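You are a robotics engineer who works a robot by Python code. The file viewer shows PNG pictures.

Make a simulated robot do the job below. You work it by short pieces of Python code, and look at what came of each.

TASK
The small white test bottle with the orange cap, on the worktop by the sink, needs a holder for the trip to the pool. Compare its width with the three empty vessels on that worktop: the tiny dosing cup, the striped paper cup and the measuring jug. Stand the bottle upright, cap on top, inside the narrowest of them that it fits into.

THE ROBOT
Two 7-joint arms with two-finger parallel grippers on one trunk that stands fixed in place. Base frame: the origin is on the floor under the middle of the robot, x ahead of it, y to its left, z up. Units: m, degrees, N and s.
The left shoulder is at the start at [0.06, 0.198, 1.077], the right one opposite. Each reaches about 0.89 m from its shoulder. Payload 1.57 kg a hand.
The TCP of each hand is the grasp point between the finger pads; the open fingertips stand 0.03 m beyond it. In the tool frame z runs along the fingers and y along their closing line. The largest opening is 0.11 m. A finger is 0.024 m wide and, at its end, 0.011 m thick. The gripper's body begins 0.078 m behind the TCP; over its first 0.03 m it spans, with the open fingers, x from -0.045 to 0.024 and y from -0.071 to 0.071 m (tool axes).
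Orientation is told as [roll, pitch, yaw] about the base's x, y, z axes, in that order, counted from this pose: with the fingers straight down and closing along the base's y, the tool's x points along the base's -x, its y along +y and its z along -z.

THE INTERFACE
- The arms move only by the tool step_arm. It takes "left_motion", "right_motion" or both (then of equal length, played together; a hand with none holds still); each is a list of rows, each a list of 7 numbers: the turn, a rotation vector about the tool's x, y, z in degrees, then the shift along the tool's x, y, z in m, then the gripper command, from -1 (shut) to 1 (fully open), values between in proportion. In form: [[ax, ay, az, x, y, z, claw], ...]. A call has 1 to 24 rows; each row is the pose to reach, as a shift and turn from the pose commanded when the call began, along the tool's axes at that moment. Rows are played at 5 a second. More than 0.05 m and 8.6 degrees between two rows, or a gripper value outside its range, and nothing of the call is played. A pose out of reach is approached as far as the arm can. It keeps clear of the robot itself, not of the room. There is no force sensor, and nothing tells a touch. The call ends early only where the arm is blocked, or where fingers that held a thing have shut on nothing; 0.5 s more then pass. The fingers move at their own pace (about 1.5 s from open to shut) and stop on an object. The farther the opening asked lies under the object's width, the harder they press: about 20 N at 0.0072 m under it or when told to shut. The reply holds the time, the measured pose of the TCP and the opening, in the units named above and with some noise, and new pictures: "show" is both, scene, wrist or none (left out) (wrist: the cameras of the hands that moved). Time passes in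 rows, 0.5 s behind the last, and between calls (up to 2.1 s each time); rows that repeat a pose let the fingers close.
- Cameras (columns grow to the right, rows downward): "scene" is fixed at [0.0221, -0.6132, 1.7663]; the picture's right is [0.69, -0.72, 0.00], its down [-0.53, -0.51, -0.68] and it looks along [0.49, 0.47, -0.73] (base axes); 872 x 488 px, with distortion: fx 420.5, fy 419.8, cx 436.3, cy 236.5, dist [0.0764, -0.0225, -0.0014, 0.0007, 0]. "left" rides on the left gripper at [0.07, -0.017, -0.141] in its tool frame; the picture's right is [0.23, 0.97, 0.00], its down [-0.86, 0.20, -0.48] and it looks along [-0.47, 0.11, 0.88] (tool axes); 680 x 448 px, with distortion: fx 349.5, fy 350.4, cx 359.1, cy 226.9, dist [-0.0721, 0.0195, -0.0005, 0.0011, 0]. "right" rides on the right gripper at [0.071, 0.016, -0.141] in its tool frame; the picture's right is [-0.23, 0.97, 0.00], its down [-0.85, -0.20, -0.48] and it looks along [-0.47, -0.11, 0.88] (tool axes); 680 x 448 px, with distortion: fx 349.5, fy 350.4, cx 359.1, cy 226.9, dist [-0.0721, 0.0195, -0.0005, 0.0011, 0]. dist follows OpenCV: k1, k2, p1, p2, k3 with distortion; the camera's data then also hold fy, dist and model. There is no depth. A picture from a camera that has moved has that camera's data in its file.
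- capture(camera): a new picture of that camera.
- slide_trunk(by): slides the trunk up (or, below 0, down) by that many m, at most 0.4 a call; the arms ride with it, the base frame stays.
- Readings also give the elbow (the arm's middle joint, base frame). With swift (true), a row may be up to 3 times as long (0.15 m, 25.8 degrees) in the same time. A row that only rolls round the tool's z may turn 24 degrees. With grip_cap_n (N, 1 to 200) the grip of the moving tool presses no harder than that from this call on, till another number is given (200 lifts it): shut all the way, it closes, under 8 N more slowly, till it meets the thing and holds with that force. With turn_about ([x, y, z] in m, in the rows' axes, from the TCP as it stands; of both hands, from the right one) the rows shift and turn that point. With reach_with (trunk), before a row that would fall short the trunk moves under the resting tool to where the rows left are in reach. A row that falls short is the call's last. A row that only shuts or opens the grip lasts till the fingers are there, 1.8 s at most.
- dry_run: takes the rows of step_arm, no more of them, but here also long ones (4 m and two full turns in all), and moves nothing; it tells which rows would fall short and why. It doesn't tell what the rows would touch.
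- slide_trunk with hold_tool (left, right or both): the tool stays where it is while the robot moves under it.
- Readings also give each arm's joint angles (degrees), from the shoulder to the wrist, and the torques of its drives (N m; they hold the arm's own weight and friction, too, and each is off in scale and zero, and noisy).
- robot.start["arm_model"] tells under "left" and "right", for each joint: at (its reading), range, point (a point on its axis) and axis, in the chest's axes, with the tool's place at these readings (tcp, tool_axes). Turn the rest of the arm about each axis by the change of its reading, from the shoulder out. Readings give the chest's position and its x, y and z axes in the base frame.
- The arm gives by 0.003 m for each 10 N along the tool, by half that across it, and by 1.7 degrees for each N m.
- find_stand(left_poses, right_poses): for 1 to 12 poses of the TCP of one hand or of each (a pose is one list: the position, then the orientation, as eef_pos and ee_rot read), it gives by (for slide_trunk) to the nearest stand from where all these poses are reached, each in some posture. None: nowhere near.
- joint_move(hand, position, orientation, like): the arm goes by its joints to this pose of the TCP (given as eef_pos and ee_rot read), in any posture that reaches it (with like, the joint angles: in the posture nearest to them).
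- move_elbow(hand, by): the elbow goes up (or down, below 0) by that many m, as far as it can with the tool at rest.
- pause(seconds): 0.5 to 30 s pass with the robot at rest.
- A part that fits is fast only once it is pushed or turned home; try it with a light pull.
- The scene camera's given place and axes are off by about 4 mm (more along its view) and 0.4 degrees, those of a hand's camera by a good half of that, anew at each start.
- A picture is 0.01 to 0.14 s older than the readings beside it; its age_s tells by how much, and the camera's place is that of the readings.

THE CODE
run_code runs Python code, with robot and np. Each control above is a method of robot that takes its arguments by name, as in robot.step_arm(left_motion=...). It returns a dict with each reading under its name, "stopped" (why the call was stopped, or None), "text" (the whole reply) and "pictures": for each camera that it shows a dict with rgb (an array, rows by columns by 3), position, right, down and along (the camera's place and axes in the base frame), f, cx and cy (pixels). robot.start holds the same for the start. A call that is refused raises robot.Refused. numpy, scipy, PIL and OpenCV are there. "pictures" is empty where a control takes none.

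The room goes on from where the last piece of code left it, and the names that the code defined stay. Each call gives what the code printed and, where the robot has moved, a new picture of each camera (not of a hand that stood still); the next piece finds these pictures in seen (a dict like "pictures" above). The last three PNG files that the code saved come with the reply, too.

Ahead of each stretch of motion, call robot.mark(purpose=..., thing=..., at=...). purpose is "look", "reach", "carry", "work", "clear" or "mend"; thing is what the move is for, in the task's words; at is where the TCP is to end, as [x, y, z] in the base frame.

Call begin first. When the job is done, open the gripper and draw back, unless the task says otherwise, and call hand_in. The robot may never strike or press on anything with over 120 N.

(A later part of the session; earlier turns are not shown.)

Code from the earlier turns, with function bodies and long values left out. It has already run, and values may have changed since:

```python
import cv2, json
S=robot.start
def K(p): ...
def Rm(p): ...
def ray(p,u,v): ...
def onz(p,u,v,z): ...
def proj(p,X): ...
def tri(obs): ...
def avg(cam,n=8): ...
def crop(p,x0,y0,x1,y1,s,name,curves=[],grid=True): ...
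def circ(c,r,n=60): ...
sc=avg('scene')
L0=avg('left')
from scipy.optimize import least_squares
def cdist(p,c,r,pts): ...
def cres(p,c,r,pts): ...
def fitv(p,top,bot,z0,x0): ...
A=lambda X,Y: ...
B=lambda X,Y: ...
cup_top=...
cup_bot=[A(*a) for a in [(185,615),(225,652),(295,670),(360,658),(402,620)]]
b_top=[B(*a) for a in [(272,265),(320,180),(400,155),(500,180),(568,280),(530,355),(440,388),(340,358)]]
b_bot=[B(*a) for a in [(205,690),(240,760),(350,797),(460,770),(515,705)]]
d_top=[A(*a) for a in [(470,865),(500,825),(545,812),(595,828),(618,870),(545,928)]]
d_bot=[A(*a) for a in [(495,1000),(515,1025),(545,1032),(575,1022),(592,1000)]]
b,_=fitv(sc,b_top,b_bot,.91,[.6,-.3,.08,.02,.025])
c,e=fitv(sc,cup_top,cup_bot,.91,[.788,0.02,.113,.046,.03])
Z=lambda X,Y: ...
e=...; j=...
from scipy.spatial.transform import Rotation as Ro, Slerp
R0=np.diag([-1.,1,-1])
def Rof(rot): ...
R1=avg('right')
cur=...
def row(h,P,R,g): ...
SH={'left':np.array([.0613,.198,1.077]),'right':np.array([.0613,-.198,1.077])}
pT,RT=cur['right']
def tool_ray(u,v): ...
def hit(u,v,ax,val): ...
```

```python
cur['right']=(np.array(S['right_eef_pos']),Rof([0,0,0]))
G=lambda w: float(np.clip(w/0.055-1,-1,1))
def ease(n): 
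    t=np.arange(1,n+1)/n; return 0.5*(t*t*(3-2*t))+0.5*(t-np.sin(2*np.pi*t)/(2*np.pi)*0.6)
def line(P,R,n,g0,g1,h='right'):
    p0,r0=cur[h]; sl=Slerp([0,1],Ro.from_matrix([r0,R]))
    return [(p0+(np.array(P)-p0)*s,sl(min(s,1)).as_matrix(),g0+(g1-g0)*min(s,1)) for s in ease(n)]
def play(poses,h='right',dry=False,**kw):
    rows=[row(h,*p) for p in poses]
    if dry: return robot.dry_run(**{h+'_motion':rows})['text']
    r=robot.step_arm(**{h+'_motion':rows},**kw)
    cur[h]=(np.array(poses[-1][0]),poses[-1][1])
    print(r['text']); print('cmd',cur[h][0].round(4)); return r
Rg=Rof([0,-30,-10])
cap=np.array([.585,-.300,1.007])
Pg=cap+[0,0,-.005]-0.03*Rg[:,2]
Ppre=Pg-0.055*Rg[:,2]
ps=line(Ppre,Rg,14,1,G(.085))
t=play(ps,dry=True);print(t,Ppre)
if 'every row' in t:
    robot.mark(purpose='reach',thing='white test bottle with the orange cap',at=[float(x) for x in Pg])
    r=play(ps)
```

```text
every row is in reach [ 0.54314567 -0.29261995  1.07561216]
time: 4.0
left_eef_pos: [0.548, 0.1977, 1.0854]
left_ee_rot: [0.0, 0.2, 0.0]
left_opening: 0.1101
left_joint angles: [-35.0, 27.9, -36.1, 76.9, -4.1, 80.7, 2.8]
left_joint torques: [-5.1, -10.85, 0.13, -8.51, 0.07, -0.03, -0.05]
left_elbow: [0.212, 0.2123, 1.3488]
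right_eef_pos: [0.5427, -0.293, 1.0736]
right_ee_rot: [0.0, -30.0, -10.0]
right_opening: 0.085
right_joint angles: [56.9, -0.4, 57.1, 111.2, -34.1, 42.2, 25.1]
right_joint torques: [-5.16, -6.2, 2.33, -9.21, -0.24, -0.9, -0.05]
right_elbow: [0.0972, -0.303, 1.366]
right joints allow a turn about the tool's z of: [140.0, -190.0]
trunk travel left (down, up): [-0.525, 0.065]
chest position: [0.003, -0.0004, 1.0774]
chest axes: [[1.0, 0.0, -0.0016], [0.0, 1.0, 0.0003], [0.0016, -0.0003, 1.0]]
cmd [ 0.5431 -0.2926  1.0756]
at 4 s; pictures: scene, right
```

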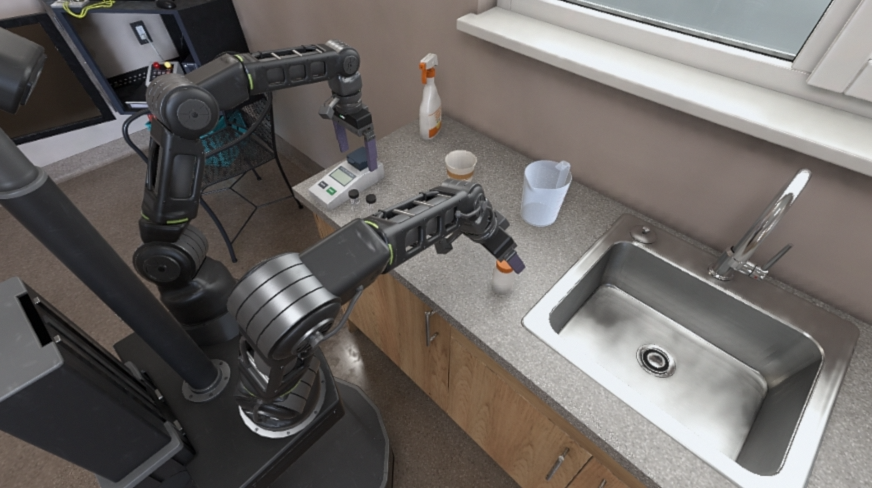

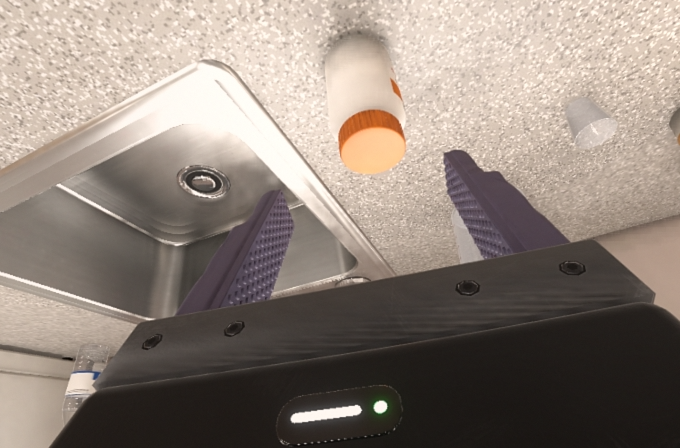

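```python
R2=avg('right'); sc2=avg('scene'); T2=(np.array(r['right_eef_pos']),Rof(r['right_ee_rot']))
print({k:R2[k] for k in ['position','right','down','along']})
crop(R2,300,15,490,200,6,'a.png',[circ([b[0],b[1],.91+b[2]],b[3]),circ([b[0],b[1],.91],b[4]),circ([b[0],b[1],.91+b[2]-.015],b[3])])
crop(R2,550,80,680,170,8,'b.png',[circ([.72,-.1167,.951],.0184),circ([.72,-.1167,.91],.012),circ([c[0],c[1],.91],c[4])])
crop(R2,160,40,310,240,6,'c.png')
```

```text
{'position': array([ 0.4166, -0.2551,  1.1619]), 'right': array([0.3637, 0.9246, 0.1134]), 'down': array([ 0.4588, -0.2838,  0.842 ]), 'along': array([ 0.8106, -0.2543, -0.5275])}
at 4 s; pictures: a.png, b.png, c.png
```

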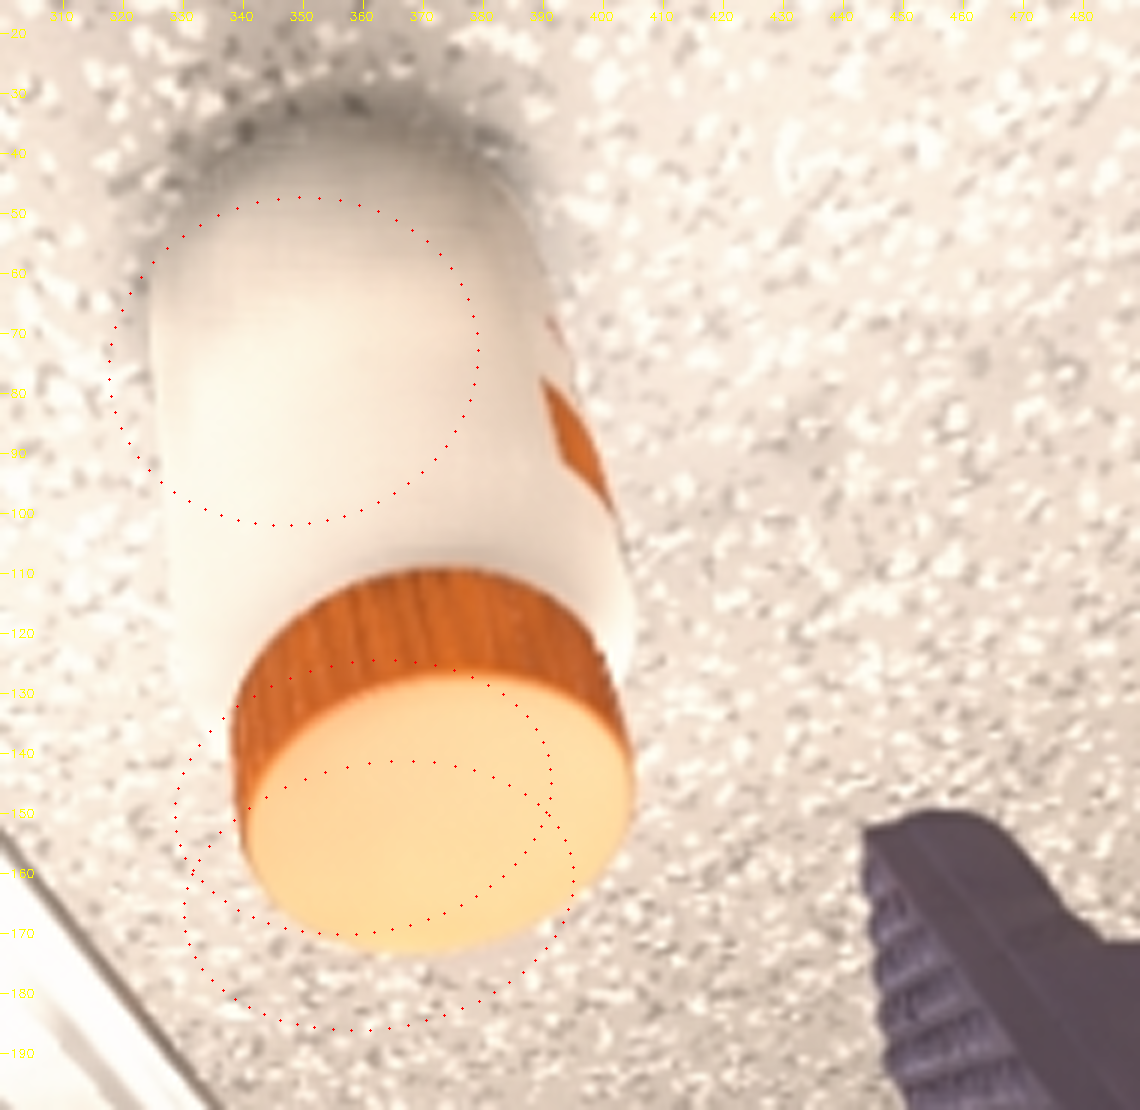

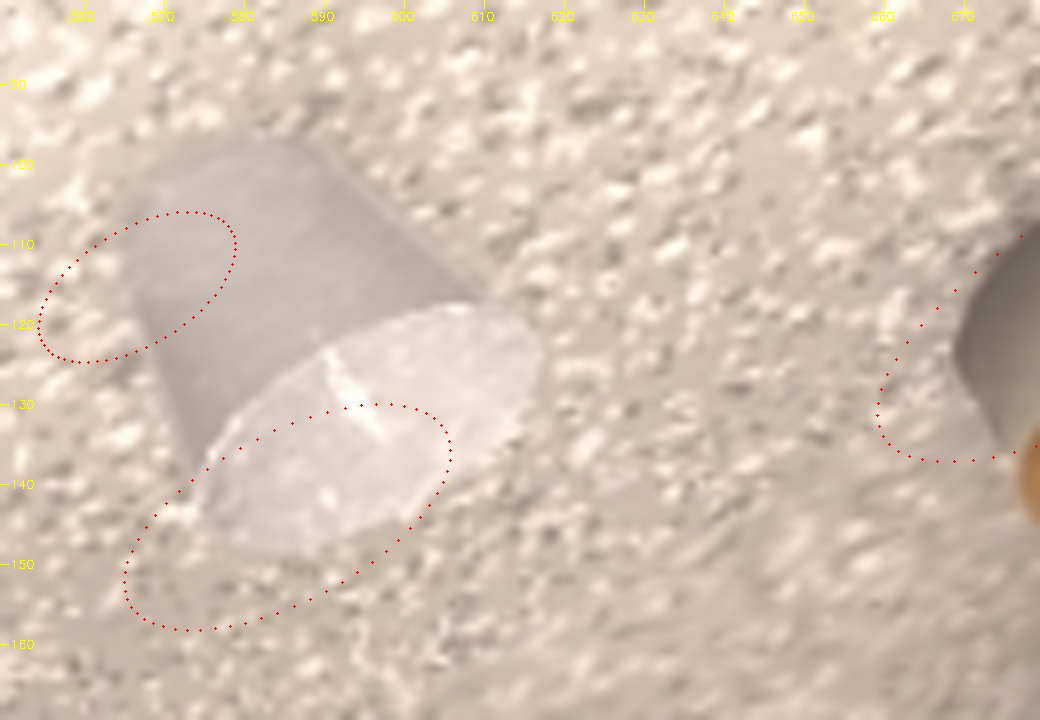

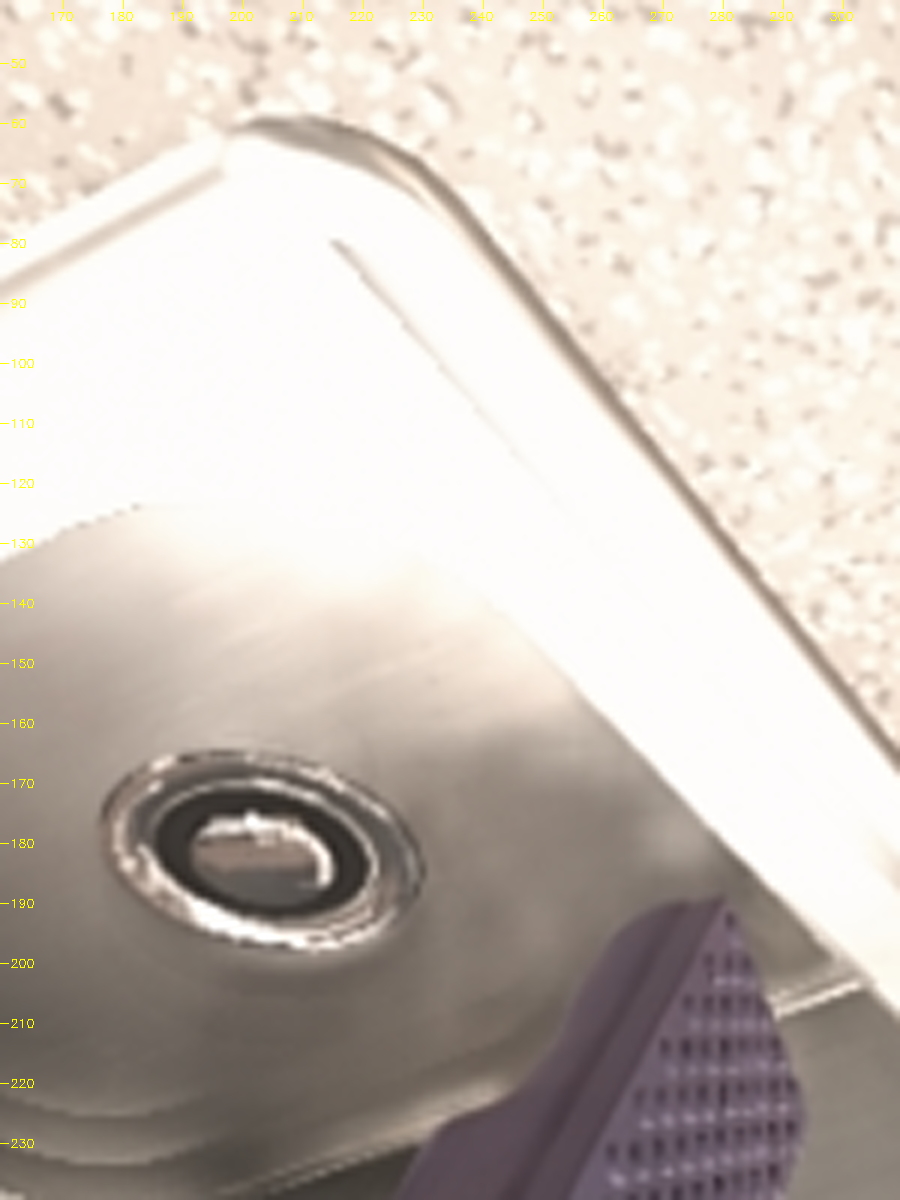

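```python
def fing(T,w):
    P,R=T; out=[]
    for s in (-1,1):
        for x in (-.012,.012):
            for y in (w/2,w/2+.009):
                out.append(P+R@np.array([x,s*y,.03]))
    return np.array(out)
TL=(np.array([.5478,.1975,1.0852]),Rof([-.05,.15,0])); T1=(np.array(S['right_eef_pos']),Rof([0,0,0]))
crop(sc,470,380,600,488,8,'a.png',[fing(T1,.11)])
crop(sc2,485,230,545,335,10,'b.png',[fing(T2,.085)])
crop(sc2,630,335,685,385,14,'c.png')
print(proj(sc,fing(TL,.11)).round(1)); print(proj(L0,fing(TL,.11)).round(1)); print(proj(R2,fing(T2,.085)).round(1));print(proj(R1,fing(T1,.11)).round(1))
```

```text
[[371.4 167.9]
 [373.6 169.4]
 [364.5 172. ]
 [366.7 173.4]
 [345.8 151. ]
 [343.8 149.6]
 [338.9 154.6]
 [336.9 153.3]]
[[253.8 187.4]
 [237.  183.8]
 [258.2 143.7]
 [240.3 139.8]
 [450.2 229.1]
 [465.1 232.3]
 [465.9 190.6]
 [481.5 194.3]]
[[291.5 224.5]
 [276.4 227.7]
 [277.3 185.4]
 [261.4 189.1]
 [443.4 192.4]
 [460.1 188.9]
 [437.7 149.4]
 [455.5 145.5]]
[[270.9 233. ]
 [256.1 236.1]
 [255.6 194.8]
 [240.1 198.4]
 [466.6 191.9]
 [483.4 188.3]
 [462.3 148.6]
 [480.2 144.7]]
at 4 s; pictures: a.png, b.png, c.png
```

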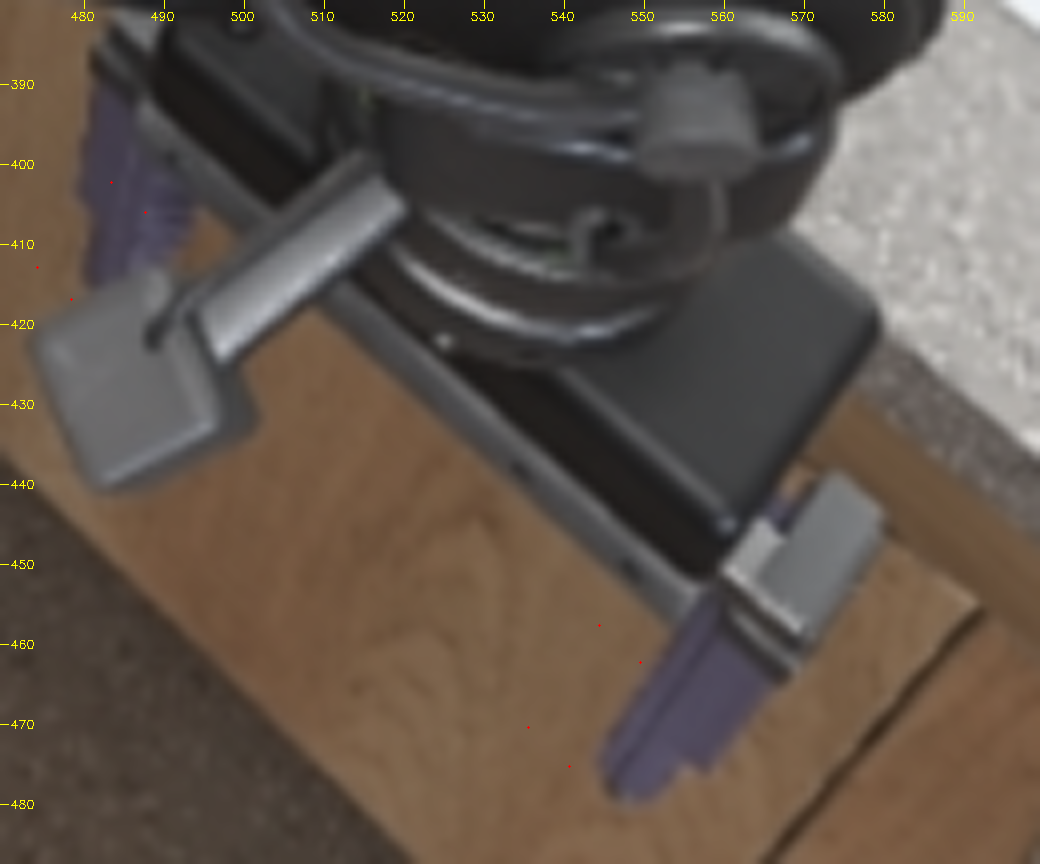

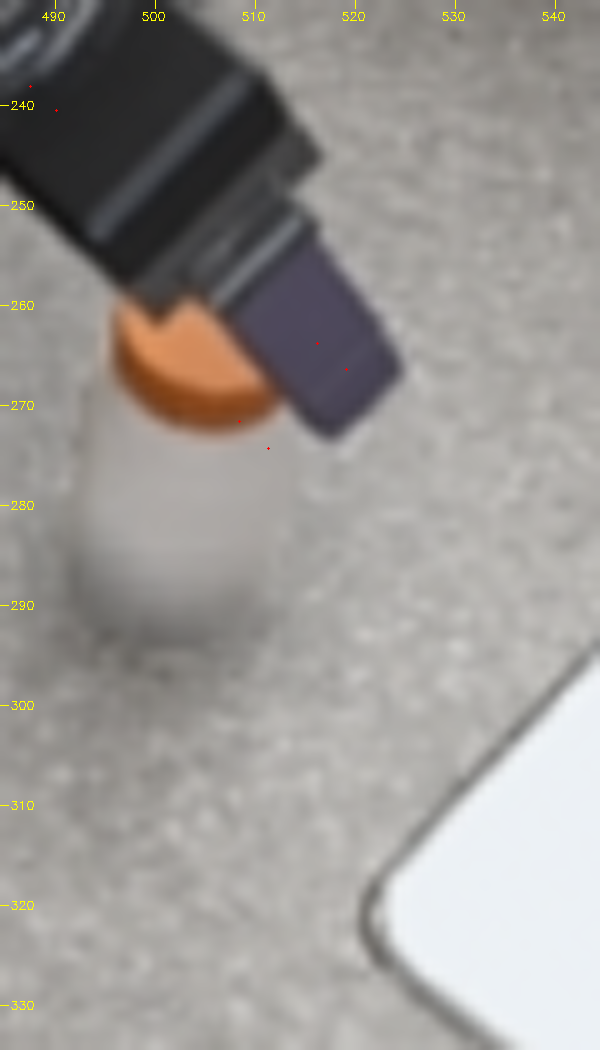

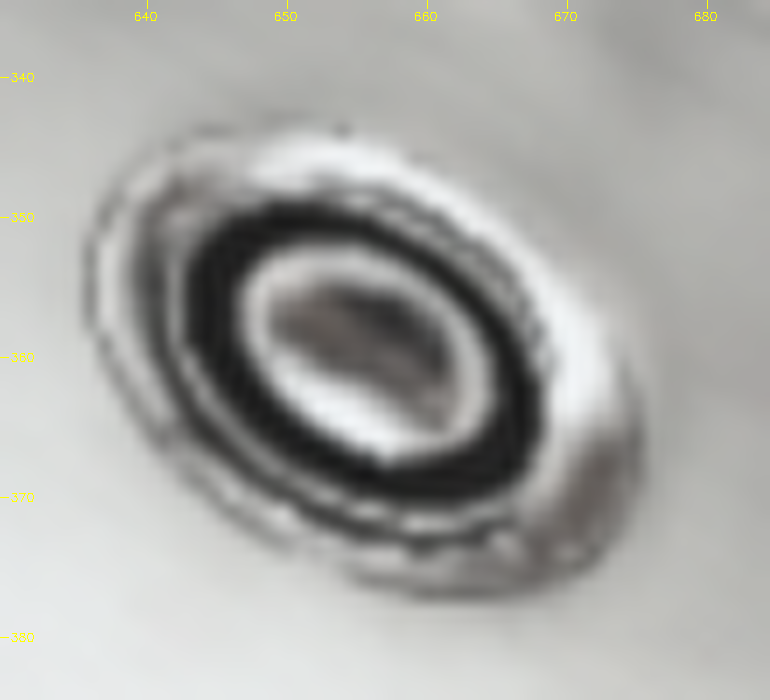

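```python
crop(R2,425,140,505,220,10,'d.png',[fing(T2,.085)]); crop(R2,245,175,325,255,10,'e.png',[fing(T2,.085)]); crop(L0,210,130,500,260,4,'f.png',[fing(TL,.11)])
```

```text
at 4 s; pictures: d.png, e.png, f.png
```

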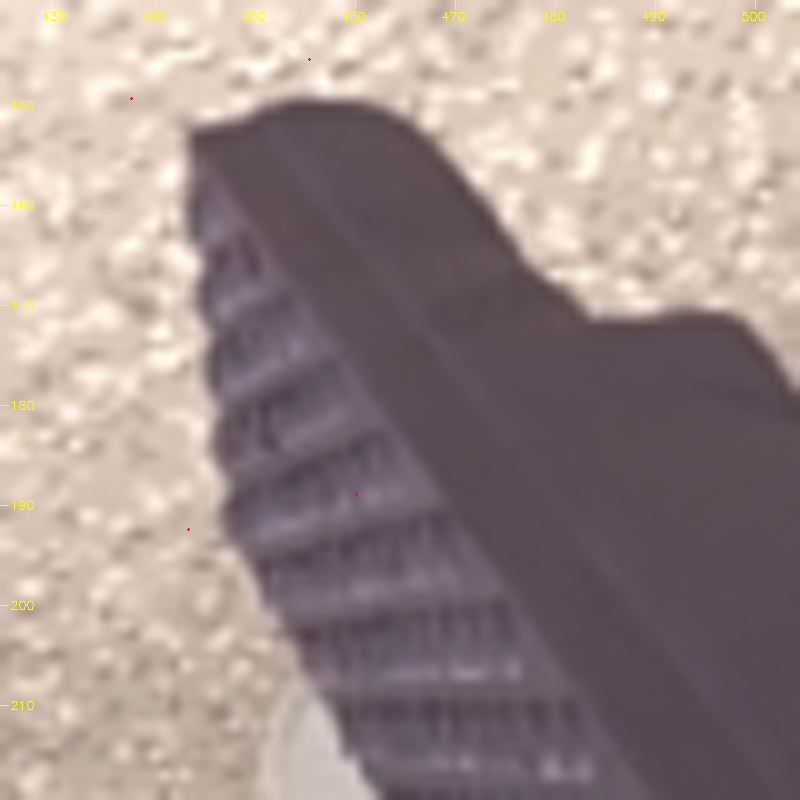

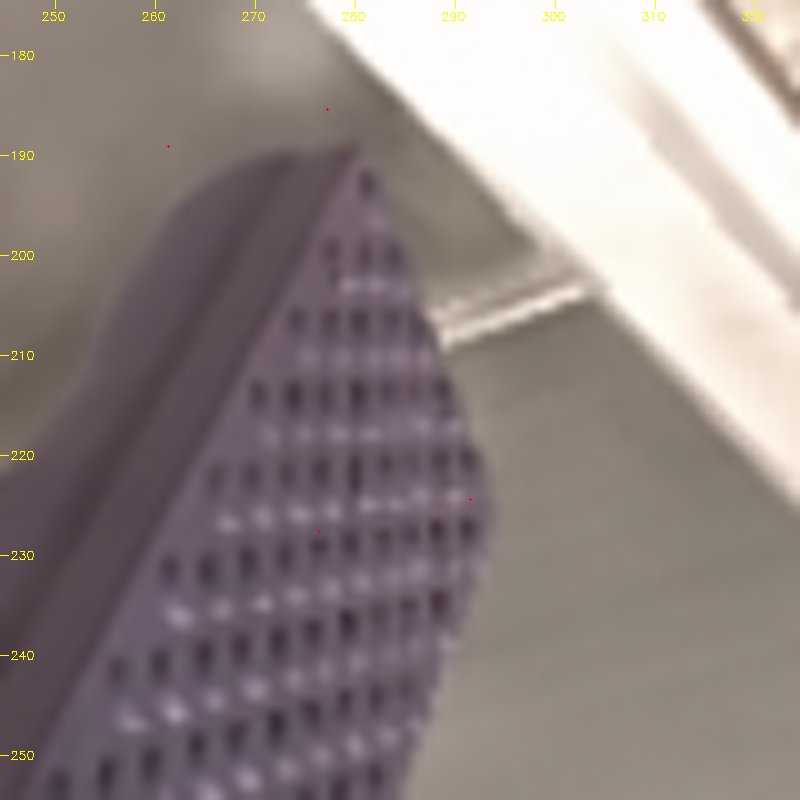

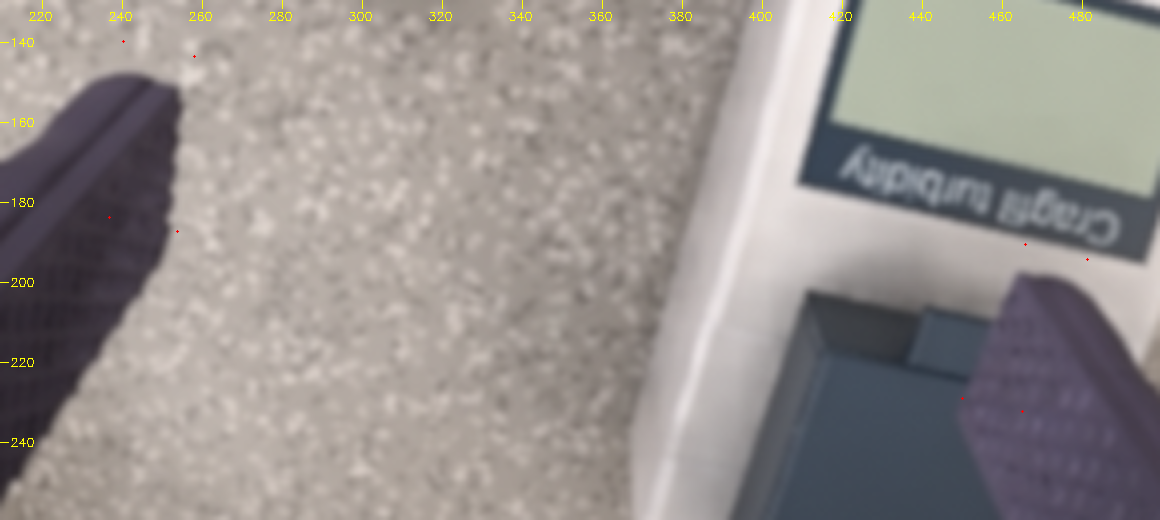

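```python
qs=[robot.capture(camera='right') for i in range(6)]
print(qs[0]['text'])
for q in qs: print(q.get('right_eef_pos'),q.get('right_ee_rot'),q['pictures']['right']['position'],q['pictures']['right']['along'])
for src,h in [(S,'right'),(r,'right'),(S,'left')]:
    if h in src['pictures']:
        p=src['pictures'][h];R=Rof(src[h+'_ee_rot']);print(h,R.T@(p['position']-src[h+'_eef_pos']),(Rm(p)@R).round(4))
print(R1['position'],R1['along'],L0['position'],L0['along'])
```

```text
taken
None None [ 0.4166 -0.2551  1.1619] [ 0.8106 -0.2543 -0.5275]
None None [ 0.4166 -0.2551  1.1619] [ 0.8106 -0.2543 -0.5275]
None None [ 0.4166 -0.2551  1.1619] [ 0.8106 -0.2543 -0.5275]
None None [ 0.4166 -0.2551  1.1619] [ 0.8106 -0.2543 -0.5275]
None None [ 0.4166 -0.2551  1.1619] [ 0.8106 -0.2543 -0.5275]
None None [ 0.4166 -0.2551  1.1619] [ 0.8106 -0.2543 -0.5275]
right [ 0.0709  0.0155 -0.1413] [[-2.276e-01  9.737e-01 -8.000e-04]
 [-8.560e-01 -2.004e-01 -4.766e-01]
 [-4.642e-01 -1.077e-01  8.792e-01]]
left [ 0.06884668 -0.01644656 -0.14125157] [[ 2.291e-01  9.734e-01  2.000e-04]
 [-8.535e-01  2.009e-01 -4.809e-01]
 [-4.681e-01  1.100e-01  8.767e-01]]
[ 0.1955 -0.526   1.2268] [ 0.4642 -0.1077 -0.8792] [0.479  0.1811 1.2265] [ 0.4666  0.1085 -0.8777]
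at 4 s; pictures: none, as the robot has not moved
```

```python
MNT={'right':(np.array([.0705,.0155,-.141]),np.array([[-.2276,.9737,-.0008],[-.856,-.2004,-.4766],[-.4642,-.1077,.8792]])),
     'left':(np.array([.0696,-.0166,-.1412]),np.array([[.2291,.9734,.0008],[-.854,.2013,-.480],[-.4674,.1092,.8772]]))}
def toolof(p,h):
    m,M=MNT[h]; R=Ro.from_matrix(Rm(p).T@M).as_matrix(); return p['position']-R@m,R
def adj(p,e):
    q=dict(p); M=Rm(p); q['position']=p['position']+M.T@e[:3]*1e-3
    M2=Ro.from_rotvec(e[3:],degrees=True).as_matrix()@M; q['right'],q['down'],q['along']=M2; return q
def rays(p,pts):
    n=cv2.undistortPointsIter(np.array(pts,float)[:,None],K(p),np.array(p['dist']),None,None,(3,100,1e-9))[:,0]
    d=np.c_[n,np.ones(len(n))]@Rm(p); return d/np.linalg.norm(d,axis=1)[:,None]
def cpx(p,c,r,pts):
    d=rays(p,pts); X=p['position']+d*((c[2]-p['position'][2])/d[:,2])[:,None]
    v=X-c; a=np.arctan2(v[:,1],v[:,0])
    q=proj(p,c+r*np.c_[np.cos(a),np.sin(a),0*a]); q2=proj(p,c+r*np.c_[np.cos(a+1e-3),np.sin(a+1e-3),0*a])
    t=q2-q;t/=np.linalg.norm(t,axis=1)[:,None]; e=np.array(pts)-q
    return e[:,0]*t[:,1]-e[:,1]*t[:,0]
def sil(p,c,r,pts):
    d=rays(p,pts); o=np.array(c[:2])-p['position'][:2]; hn=np.linalg.norm(d[:,:2],axis=1)
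    return (np.abs(d[:,0]*o[1]-d[:,1]*o[0])/hn-r)/(np.linalg.norm(o)/hn)*p['f']
U=lambda x0,y0,s,L:[(x0+X/s-.5,y0+Y/s-.5) for X,Y in L]
r2_captop=U(300,15,6,[(246,830),(270,765),(330,708),(400,680),(470,673),(550,688),(610,730),(636,785),(615,858),(550,918),(480,945),(410,954),(330,938),(268,890)])
r2_capbot=U(300,15,6,[(232,720),(262,650),(330,592),(400,569),(460,567),(530,585),(585,625)])
r2_side=U(300,15,6,[(150,310),(155,400),(165,560),(550,300),(577,400),(614,512),(630,570)])
r2_bot=U(300,15,6,[(190,185),(260,125),(350,102),(440,122),(500,175)])
r2_dtop=U(550,80,8,[(197,505),(230,425),(300,365),(380,318),(460,302),(525,320),(542,360),(505,440),(420,505),(300,548),(225,542)])
r2_dbot=U(550,80,8,[(125,260),(165,195),(225,152),(280,140),(320,155)])
r2_cbot=U(550,80,8,[(953,350),(970,295),(1000,250),(1035,215)])
PTS=[[('sc',291.5,187.3),('L0',624.5,48.5)],[('sc',331,190.3),('L0',461.5,71)],[('sc',322.5,184.2),('L0',511,85)],[('sc',344,186.3),('L0',425.5,112.5)],[('sc',356,175.8),('L0',409.5,175.5)],[('sc',328.3,175),('L0',516,136)],[('sc',655.7,360.2),('R2',203.3,181.2)]]
CAM={'sc':(sc,0),'L0':(L0,1),'R1':(R1,2),'R2':(R2,2)}
X0=[tri([(CAM[n][0],u,v) for n,u,v in o])[0] for o in PTS]
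extra=[]
def unpack(x):
    E=x[:18].reshape(3,6); C={n:adj(p,E[i]) for n,(p,i) in CAM.items()}; y=x[18:]*1e-3
    return E,C,y
def res(x):
    E,C,y=unpack(x); o=[E[0]/[4,4,8,.4,.4,.4],E[1]/[2.3,2.3,3,.25,.25,.25],E[2]/[2.3,2.3,3,.25,.25,.25]]
    z0=y[0]; bx,by,bh,rc,rb,ch=y[1:7]; cx,cy,h,rt,r0=y[7:12]; dx,dy,dh,dt,d0=y[12:17]; P=y[17:].reshape(-1,3)
    for X,ob in zip(P,PTS):
        for n,u,v in ob: o.append((proj(C[n],X)[0]-[u,v])/.6)
    o.append([(P[0][2]-z0)/.001])
    a=np.array
    o+=[cpx(C['sc'],a([bx,by,z0+bh]),rc,b_top)/.5,cpx(C['sc'],a([bx,by,z0]),rb,b_bot)/1.5,cpx(C['R2'],a([bx,by,z0+bh]),rc,r2_captop)/.6,cpx(C['R2'],a([bx,by,z0+bh-ch]),rc,r2_capbot)/.6,sil(C['R2'],[bx,by],rb,r2_side)/.8,cpx(C['R2'],a([bx,by,z0+.002]),rb,r2_bot)/2.5]
    o+=[cpx(C['sc'],a([cx,cy,z0+h]),rt,cup_top)/.6,cpx(C['sc'],a([cx,cy,z0]),r0,cup_bot)/.7,cpx(C['R2'],a([cx,cy,z0]),r0,r2_cbot)/.8]
    o+=[cpx(C['sc'],a([dx,dy,z0+dh]),dt,d_top)/.8,cpx(C['sc'],a([dx,dy,z0]),d0,d_bot)/.8,cpx(C['R2'],a([dx,dy,z0+dh]),dt,r2_dtop)/.8,cpx(C['R2'],a([dx,dy,z0]),d0,r2_dbot)/.8]
    o+=[cpx(C['L0'],a([dx,dy,z0+dh]),dt,U(0,180,6,[(40,225),(110,245),(170,305),(202,370),(180,418),(130,432),(60,405)]))/.8,cpx(C['L0'],a([dx,dy,z0]),d0,U(0,180,6,[(195,172),(235,158),(285,180),(325,235)]))/1.]
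    def tp(cam,src,h,pt,uv,s):
        P_,R_=toolof(CAM[src][0],h); o.append((proj(C[cam],P_+R_@a(pt))[0]-uv)/s)
    w=.0112
    for pt,uv in [((w,-.055,.03),(258.5,194)),((-w,-.055,.03),(273.5,231)),((w,.055,.03),(468,147)),((-w,.055,.03),(471,188))]: tp('R1','R1','right',pt,uv,1.5)
    for pt,uv in [((w,-.0425,.03),(280.3,188.8)),((-w,-.0425,.03),(294.3,226)),((w,.0425,.03),(443.4,152.3)),((-w,.0425,.03),(447.3,193))]: tp('R2','R2','right',pt,uv,1.5)
    for pt,uv in [((w,-.055,.03),(255.3,151)),((-w,-.055,.03),(251,193)),((w,.055,.03),(464,197.5)),((-w,.055,.03),(449,234))]: tp('L0','L0','left',pt,uv,1.5)
    tp('sc','L0','left',(w,-.062,.029),(370.3,172),1.); tp('sc','L0','left',(-w,-.062,.029),(377,168.2),1.); tp('sc','L0','left',(w,.055,.03),(341.7,152.6),1.); tp('sc','L0','left',(-w,.055,.03),(348.5,149),1.)
    tp('sc','R1','right',(w,-.055,.03),(543.8,475),1.)
    tp('sc','R2','right',(w,-.0495,.029),(517.5,274),1.);tp('sc','R2','right',(-w,-.0495,.029),(525,266.5),1.)
    for f in extra: o+=f(C,y)
    return np.concatenate([np.ravel(k) for k in o])
x0=np.r_[np.zeros(18),1e3*np.r_[.91,.58,-.295,.097,.0215,.025,.015,.785,.025,.113,.046,.03,.715,-.11,.041,.018,.012,np.ravel(X0)]]
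def solve(x0):
    s=least_squares(res,x0,loss='soft_l1',f_scale=2,diff_step=None); sd=np.sqrt(np.diag(np.linalg.inv(s.jac.T@s.jac)))
    np.set_printoptions(suppress=True,linewidth=150)
    print(s.x[:18].reshape(3,6).round(2)); 
    for n,i,k in [('z0',18,19),('bottle',19,25),('cup',25,30),('dose',30,35)]: print(n,s.x[i:k].round(1),sd[i:k].round(1))
    print('rms',np.sqrt(np.mean(s.fun**2)),np.abs(s.fun).max(),np.abs(s.fun).argmax(),len(s.fun)); return s.x
xs=solve(x0)
```

```text
[[-6.33 -1.88 13.25  0.17  0.19  0.  ]
 [ 1.   -2.45  0.4   0.03 -0.03  0.14]
 [-2.37  1.3   1.14 -0.16 -0.11  0.07]]
z0 [911.5] [1.3]
bottle [ 575.7 -291.6   96.4   20.5   25.6   15.7] [1.1 0.4 1.2 0.2 0.3 0.4]
cup [774.5  24.  113.   45.7  28.6] [2.2 2.  2.  0.7 1.6]
dose [ 710.6 -109.8   36.9   19.1   12.2] [1.3 0.8 0.7 0.2 0.5]
rms 0.4745346201203917 1.6565989162801609 2 190
at 4 s; pictures: none, as the robot has not moved
```

```python
Rg=Rof([0,-27,-10]); fw=np.array([np.cos(np.radians(-10)),np.sin(np.radians(-10)),0])
cap=np.array([.5757,-.2916,1.008])
Pg=cap+.006*fw+[0,0,-.007]-0.03*Rg[:,2]
ps=line(Pg,Rg,6,G(.085),G(.062))
robot.mark(purpose='reach',thing='white test bottle with the orange cap',at=[float(x) for x in Pg])
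r=play(ps)
R3=avg('right'); sc3=avg('scene')
E,C,y=unpack(xs); print(toolof(R3,'right')[0])
crop(adj(R3,E[2]),270,30,470,250,5,'a.png',[circ(cap,.0205),circ(cap-[0,0,.0157],.0205),circ([cap[0],cap[1],.9135],.0256)])
```

```text
time: 6.0
left_eef_pos: [0.548, 0.1975, 1.0855]
left_ee_rot: [0.0, 0.1, 0.0]
left_opening: 0.1101
left_joint angles: [-35.0, 27.8, -36.1, 76.9, -4.1, 80.7, 2.8]
left_joint torques: [-4.95, -10.73, 0.01, -8.71, 0.09, -0.04, -0.03]
left_elbow: [0.212, 0.2123, 1.3488]
right_eef_pos: [0.5673, -0.2901, 1.0285]
right_ee_rot: [0.1, -26.9, -10.1]
right_opening: 0.0609
right_joint angles: [50.0, 13.3, 54.4, 108.0, -50.1, 46.2, 36.6]
right_joint torques: [-5.92, -7.92, 3.92, -8.07, -0.28, -0.77, -0.1]
right_elbow: [0.14, -0.3443, 1.3401]
right joints allow a turn about the tool's z of: [140.0, -220.0]
trunk travel left (down, up): [-0.525, 0.065]
chest position: [0.0031, -0.0005, 1.0774]
chest axes: [[1.0, 0.0, -0.0017], [0.0, 1.0, 0.0004], [0.0017, -0.0004, 1.0]]
cmd [ 0.5682 -0.2903  1.0277]
[ 0.56782086 -0.28900179  1.0294638 ]
at 6 s; pictures: scene, right, a.png
```

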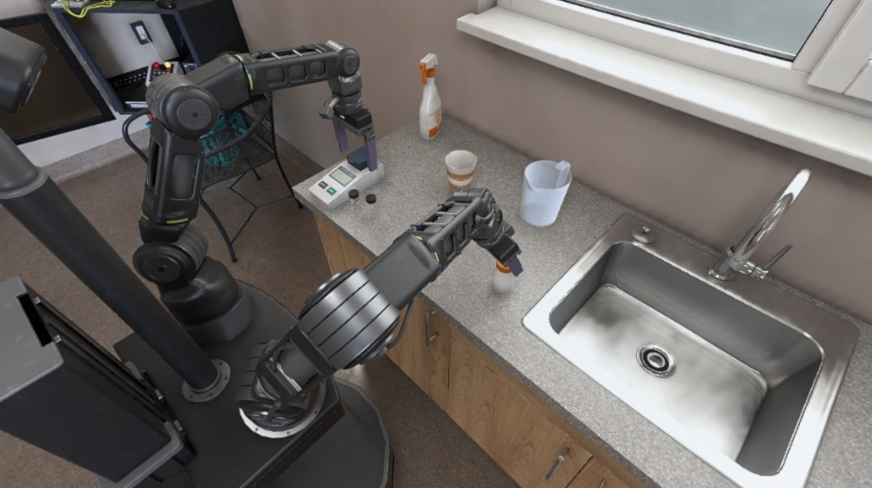

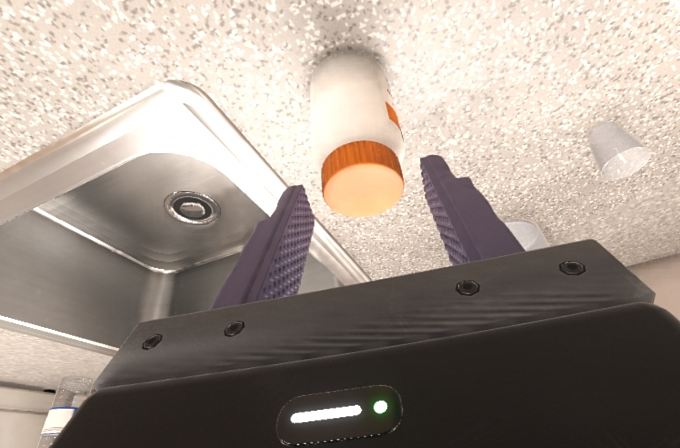

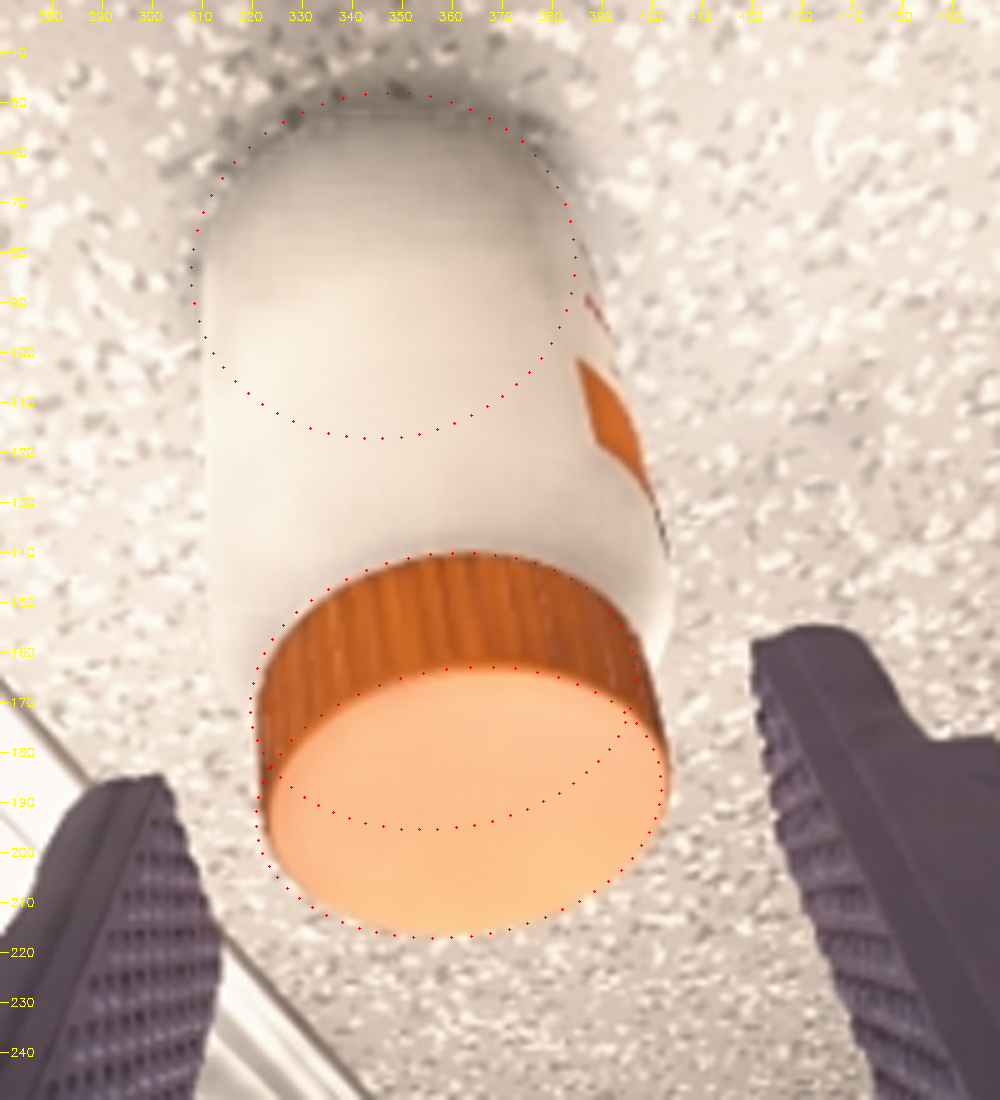

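```python
Pg2=Pg+[0,0,-.001]
r=play([(Pg2,Rg,G(.05)),(Pg2,Rg,-1)],grip_cap_n=20)
R4=avg('right'); print(toolof(R4,'right')[0])
crop(adj(R4,E[2]),270,30,470,250,5,'a.png',[circ(cap,.0205),circ(cap-[0,0,.0157],.0205),circ([cap[0],cap[1],.9135],.0256)])
Tg=(np.array(r['right_eef_pos']),Rof(r['right_ee_rot']))
```

```text
time: 7.2
left_eef_pos: [0.548, 0.1976, 1.0854]
left_ee_rot: [0.0, 0.2, 0.0]
left_opening: 0.1101
left_joint angles: [-35.0, 27.8, -36.1, 76.9, -4.1, 80.7, 2.8]
left_joint torques: [-5.3, -10.9, 0.23, -8.64, 0.07, -0.04, -0.04]
left_elbow: [0.212, 0.2123, 1.3488]
right_eef_pos: [0.5669, -0.2903, 1.0282]
right_ee_rot: [0.1, -26.8, -10.1]
right_opening: 0.0412
right_joint angles: [50.0, 13.4, 54.3, 107.9, -50.0, 46.2, 36.5]
right_joint torques: [-6.77, -7.6, 3.81, -8.56, -0.34, -0.57, -0.01]
right_elbow: [0.1444, -0.3478, 1.3331]
right joints allow a turn about the tool's z of: [140.0, -220.0]
trunk travel left (down, up): [-0.525, 0.065]
chest position: [0.0013, -0.0006, 1.0766]
chest axes: [[1.0, 0.0, -0.0017], [0.0, 1.0, 0.0004], [0.0017, -0.0004, 1.0]]
cmd [ 0.5682 -0.2903  1.0267]
[ 0.56748322 -0.28935154  1.02744386]
at 7 s; pictures: scene, right, a.png
```

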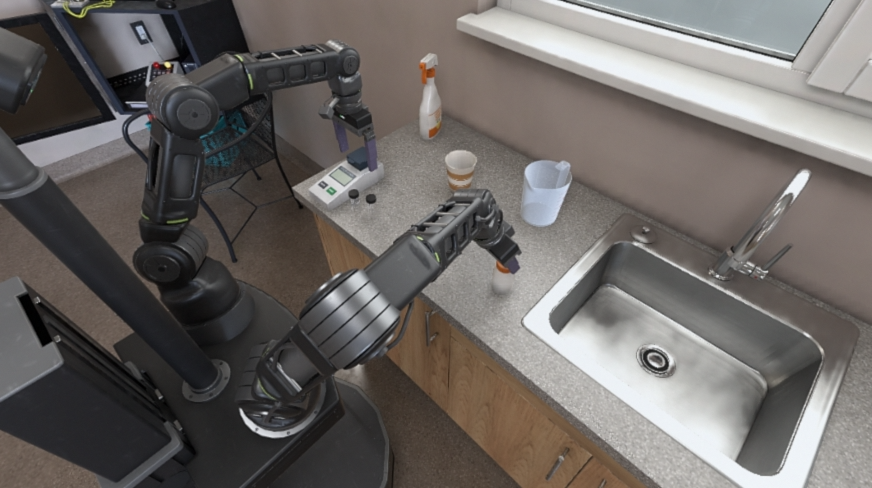

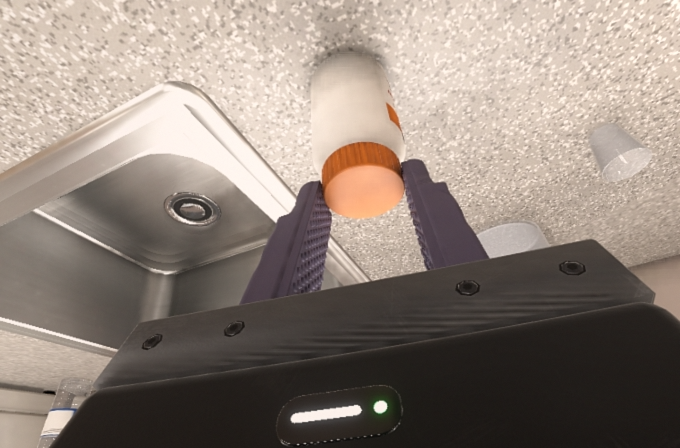

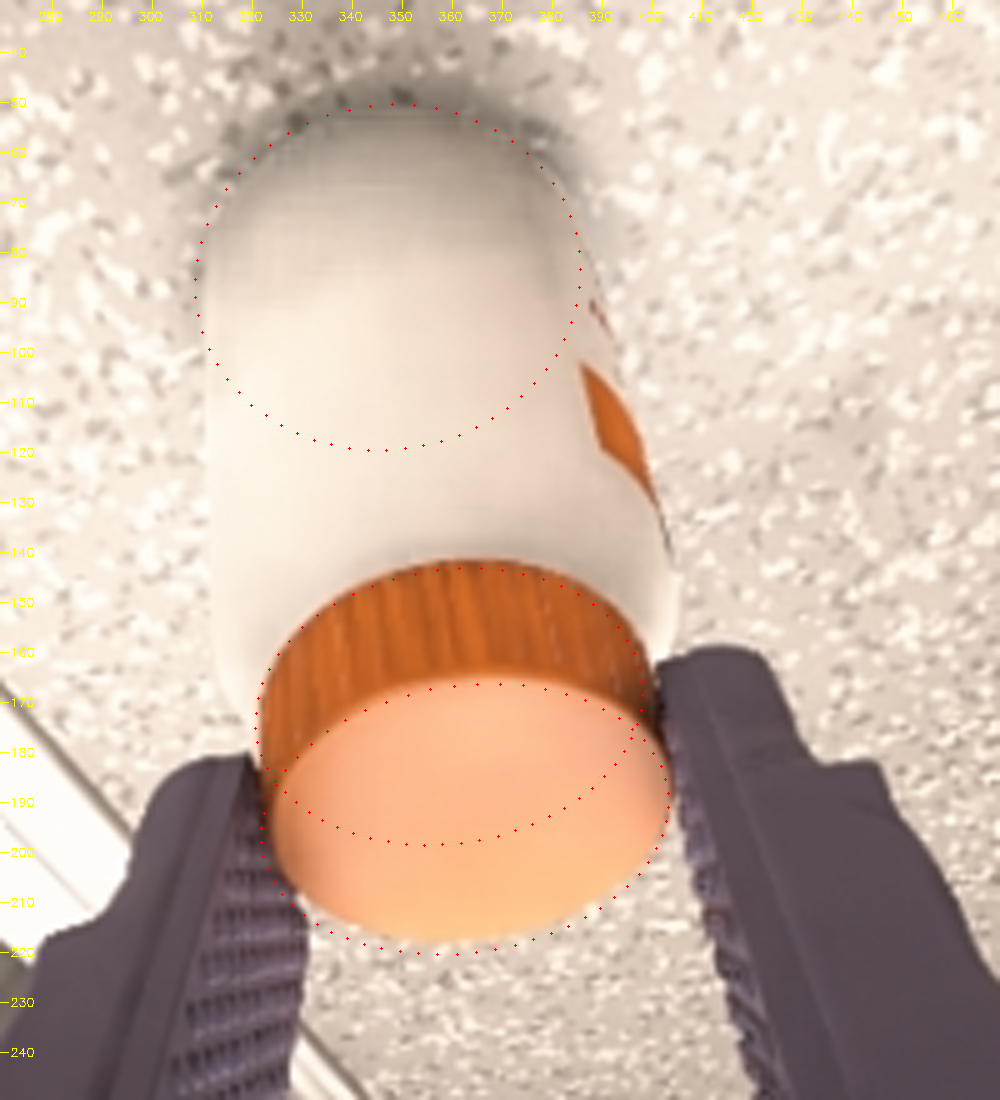

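```python
robot.mark(purpose='carry',thing='white test bottle, into the striped paper cup',at=[.767,.022,1.031])
r=robot.slide_trunk(by=0.064); print(r['text'])
R5=avg('right'); print(toolof(R5,'right')[0])
dz=np.array([0,0,.064])
crop(adj(R5,E[2]),270,30,470,250,5,'a.png',[circ(cap+dz,.0205),circ(cap+dz-[0,0,.0157],.0205),circ([cap[0],cap[1],.9135+.064],.0256)])
```

```text
time: 8.6
left_eef_pos: [0.5492, 0.1981, 1.1497]
left_ee_rot: [0.0, 0.2, 0.0]
left_opening: 0.1101
left_joint angles: [-34.9, 27.7, -35.8, 77.1, -4.3, 80.6, 3.0]
left_joint torques: [-5.04, -10.74, 0.37, -8.79, 0.08, 0.05, -0.05]
left_elbow: [0.211, 0.2131, 1.4123]
right_eef_pos: [0.5659, -0.2897, 1.091]
right_ee_rot: [0.0, -26.6, -10.1]
right_opening: 0.0412
right_joint angles: [51.3, 14.0, 56.1, 107.9, -50.9, 46.7, 37.1]
right_joint torques: [-6.15, -8.1, 4.47, -8.57, -0.3, -0.81, -0.08]
right_elbow: [0.142, -0.351, 1.3967]
trunk travel left (down, up): [-0.589, 0.001]
chest position: [0.002, -0.0002, 1.1403]
chest axes: [[1.0, 0.0, -0.0019], [0.0, 1.0, 0.0004], [0.0019, -0.0004, 1.0]]
[ 0.56739484 -0.2900009   1.09047961]
at 9 s; pictures: scene, right, left, a.png
```

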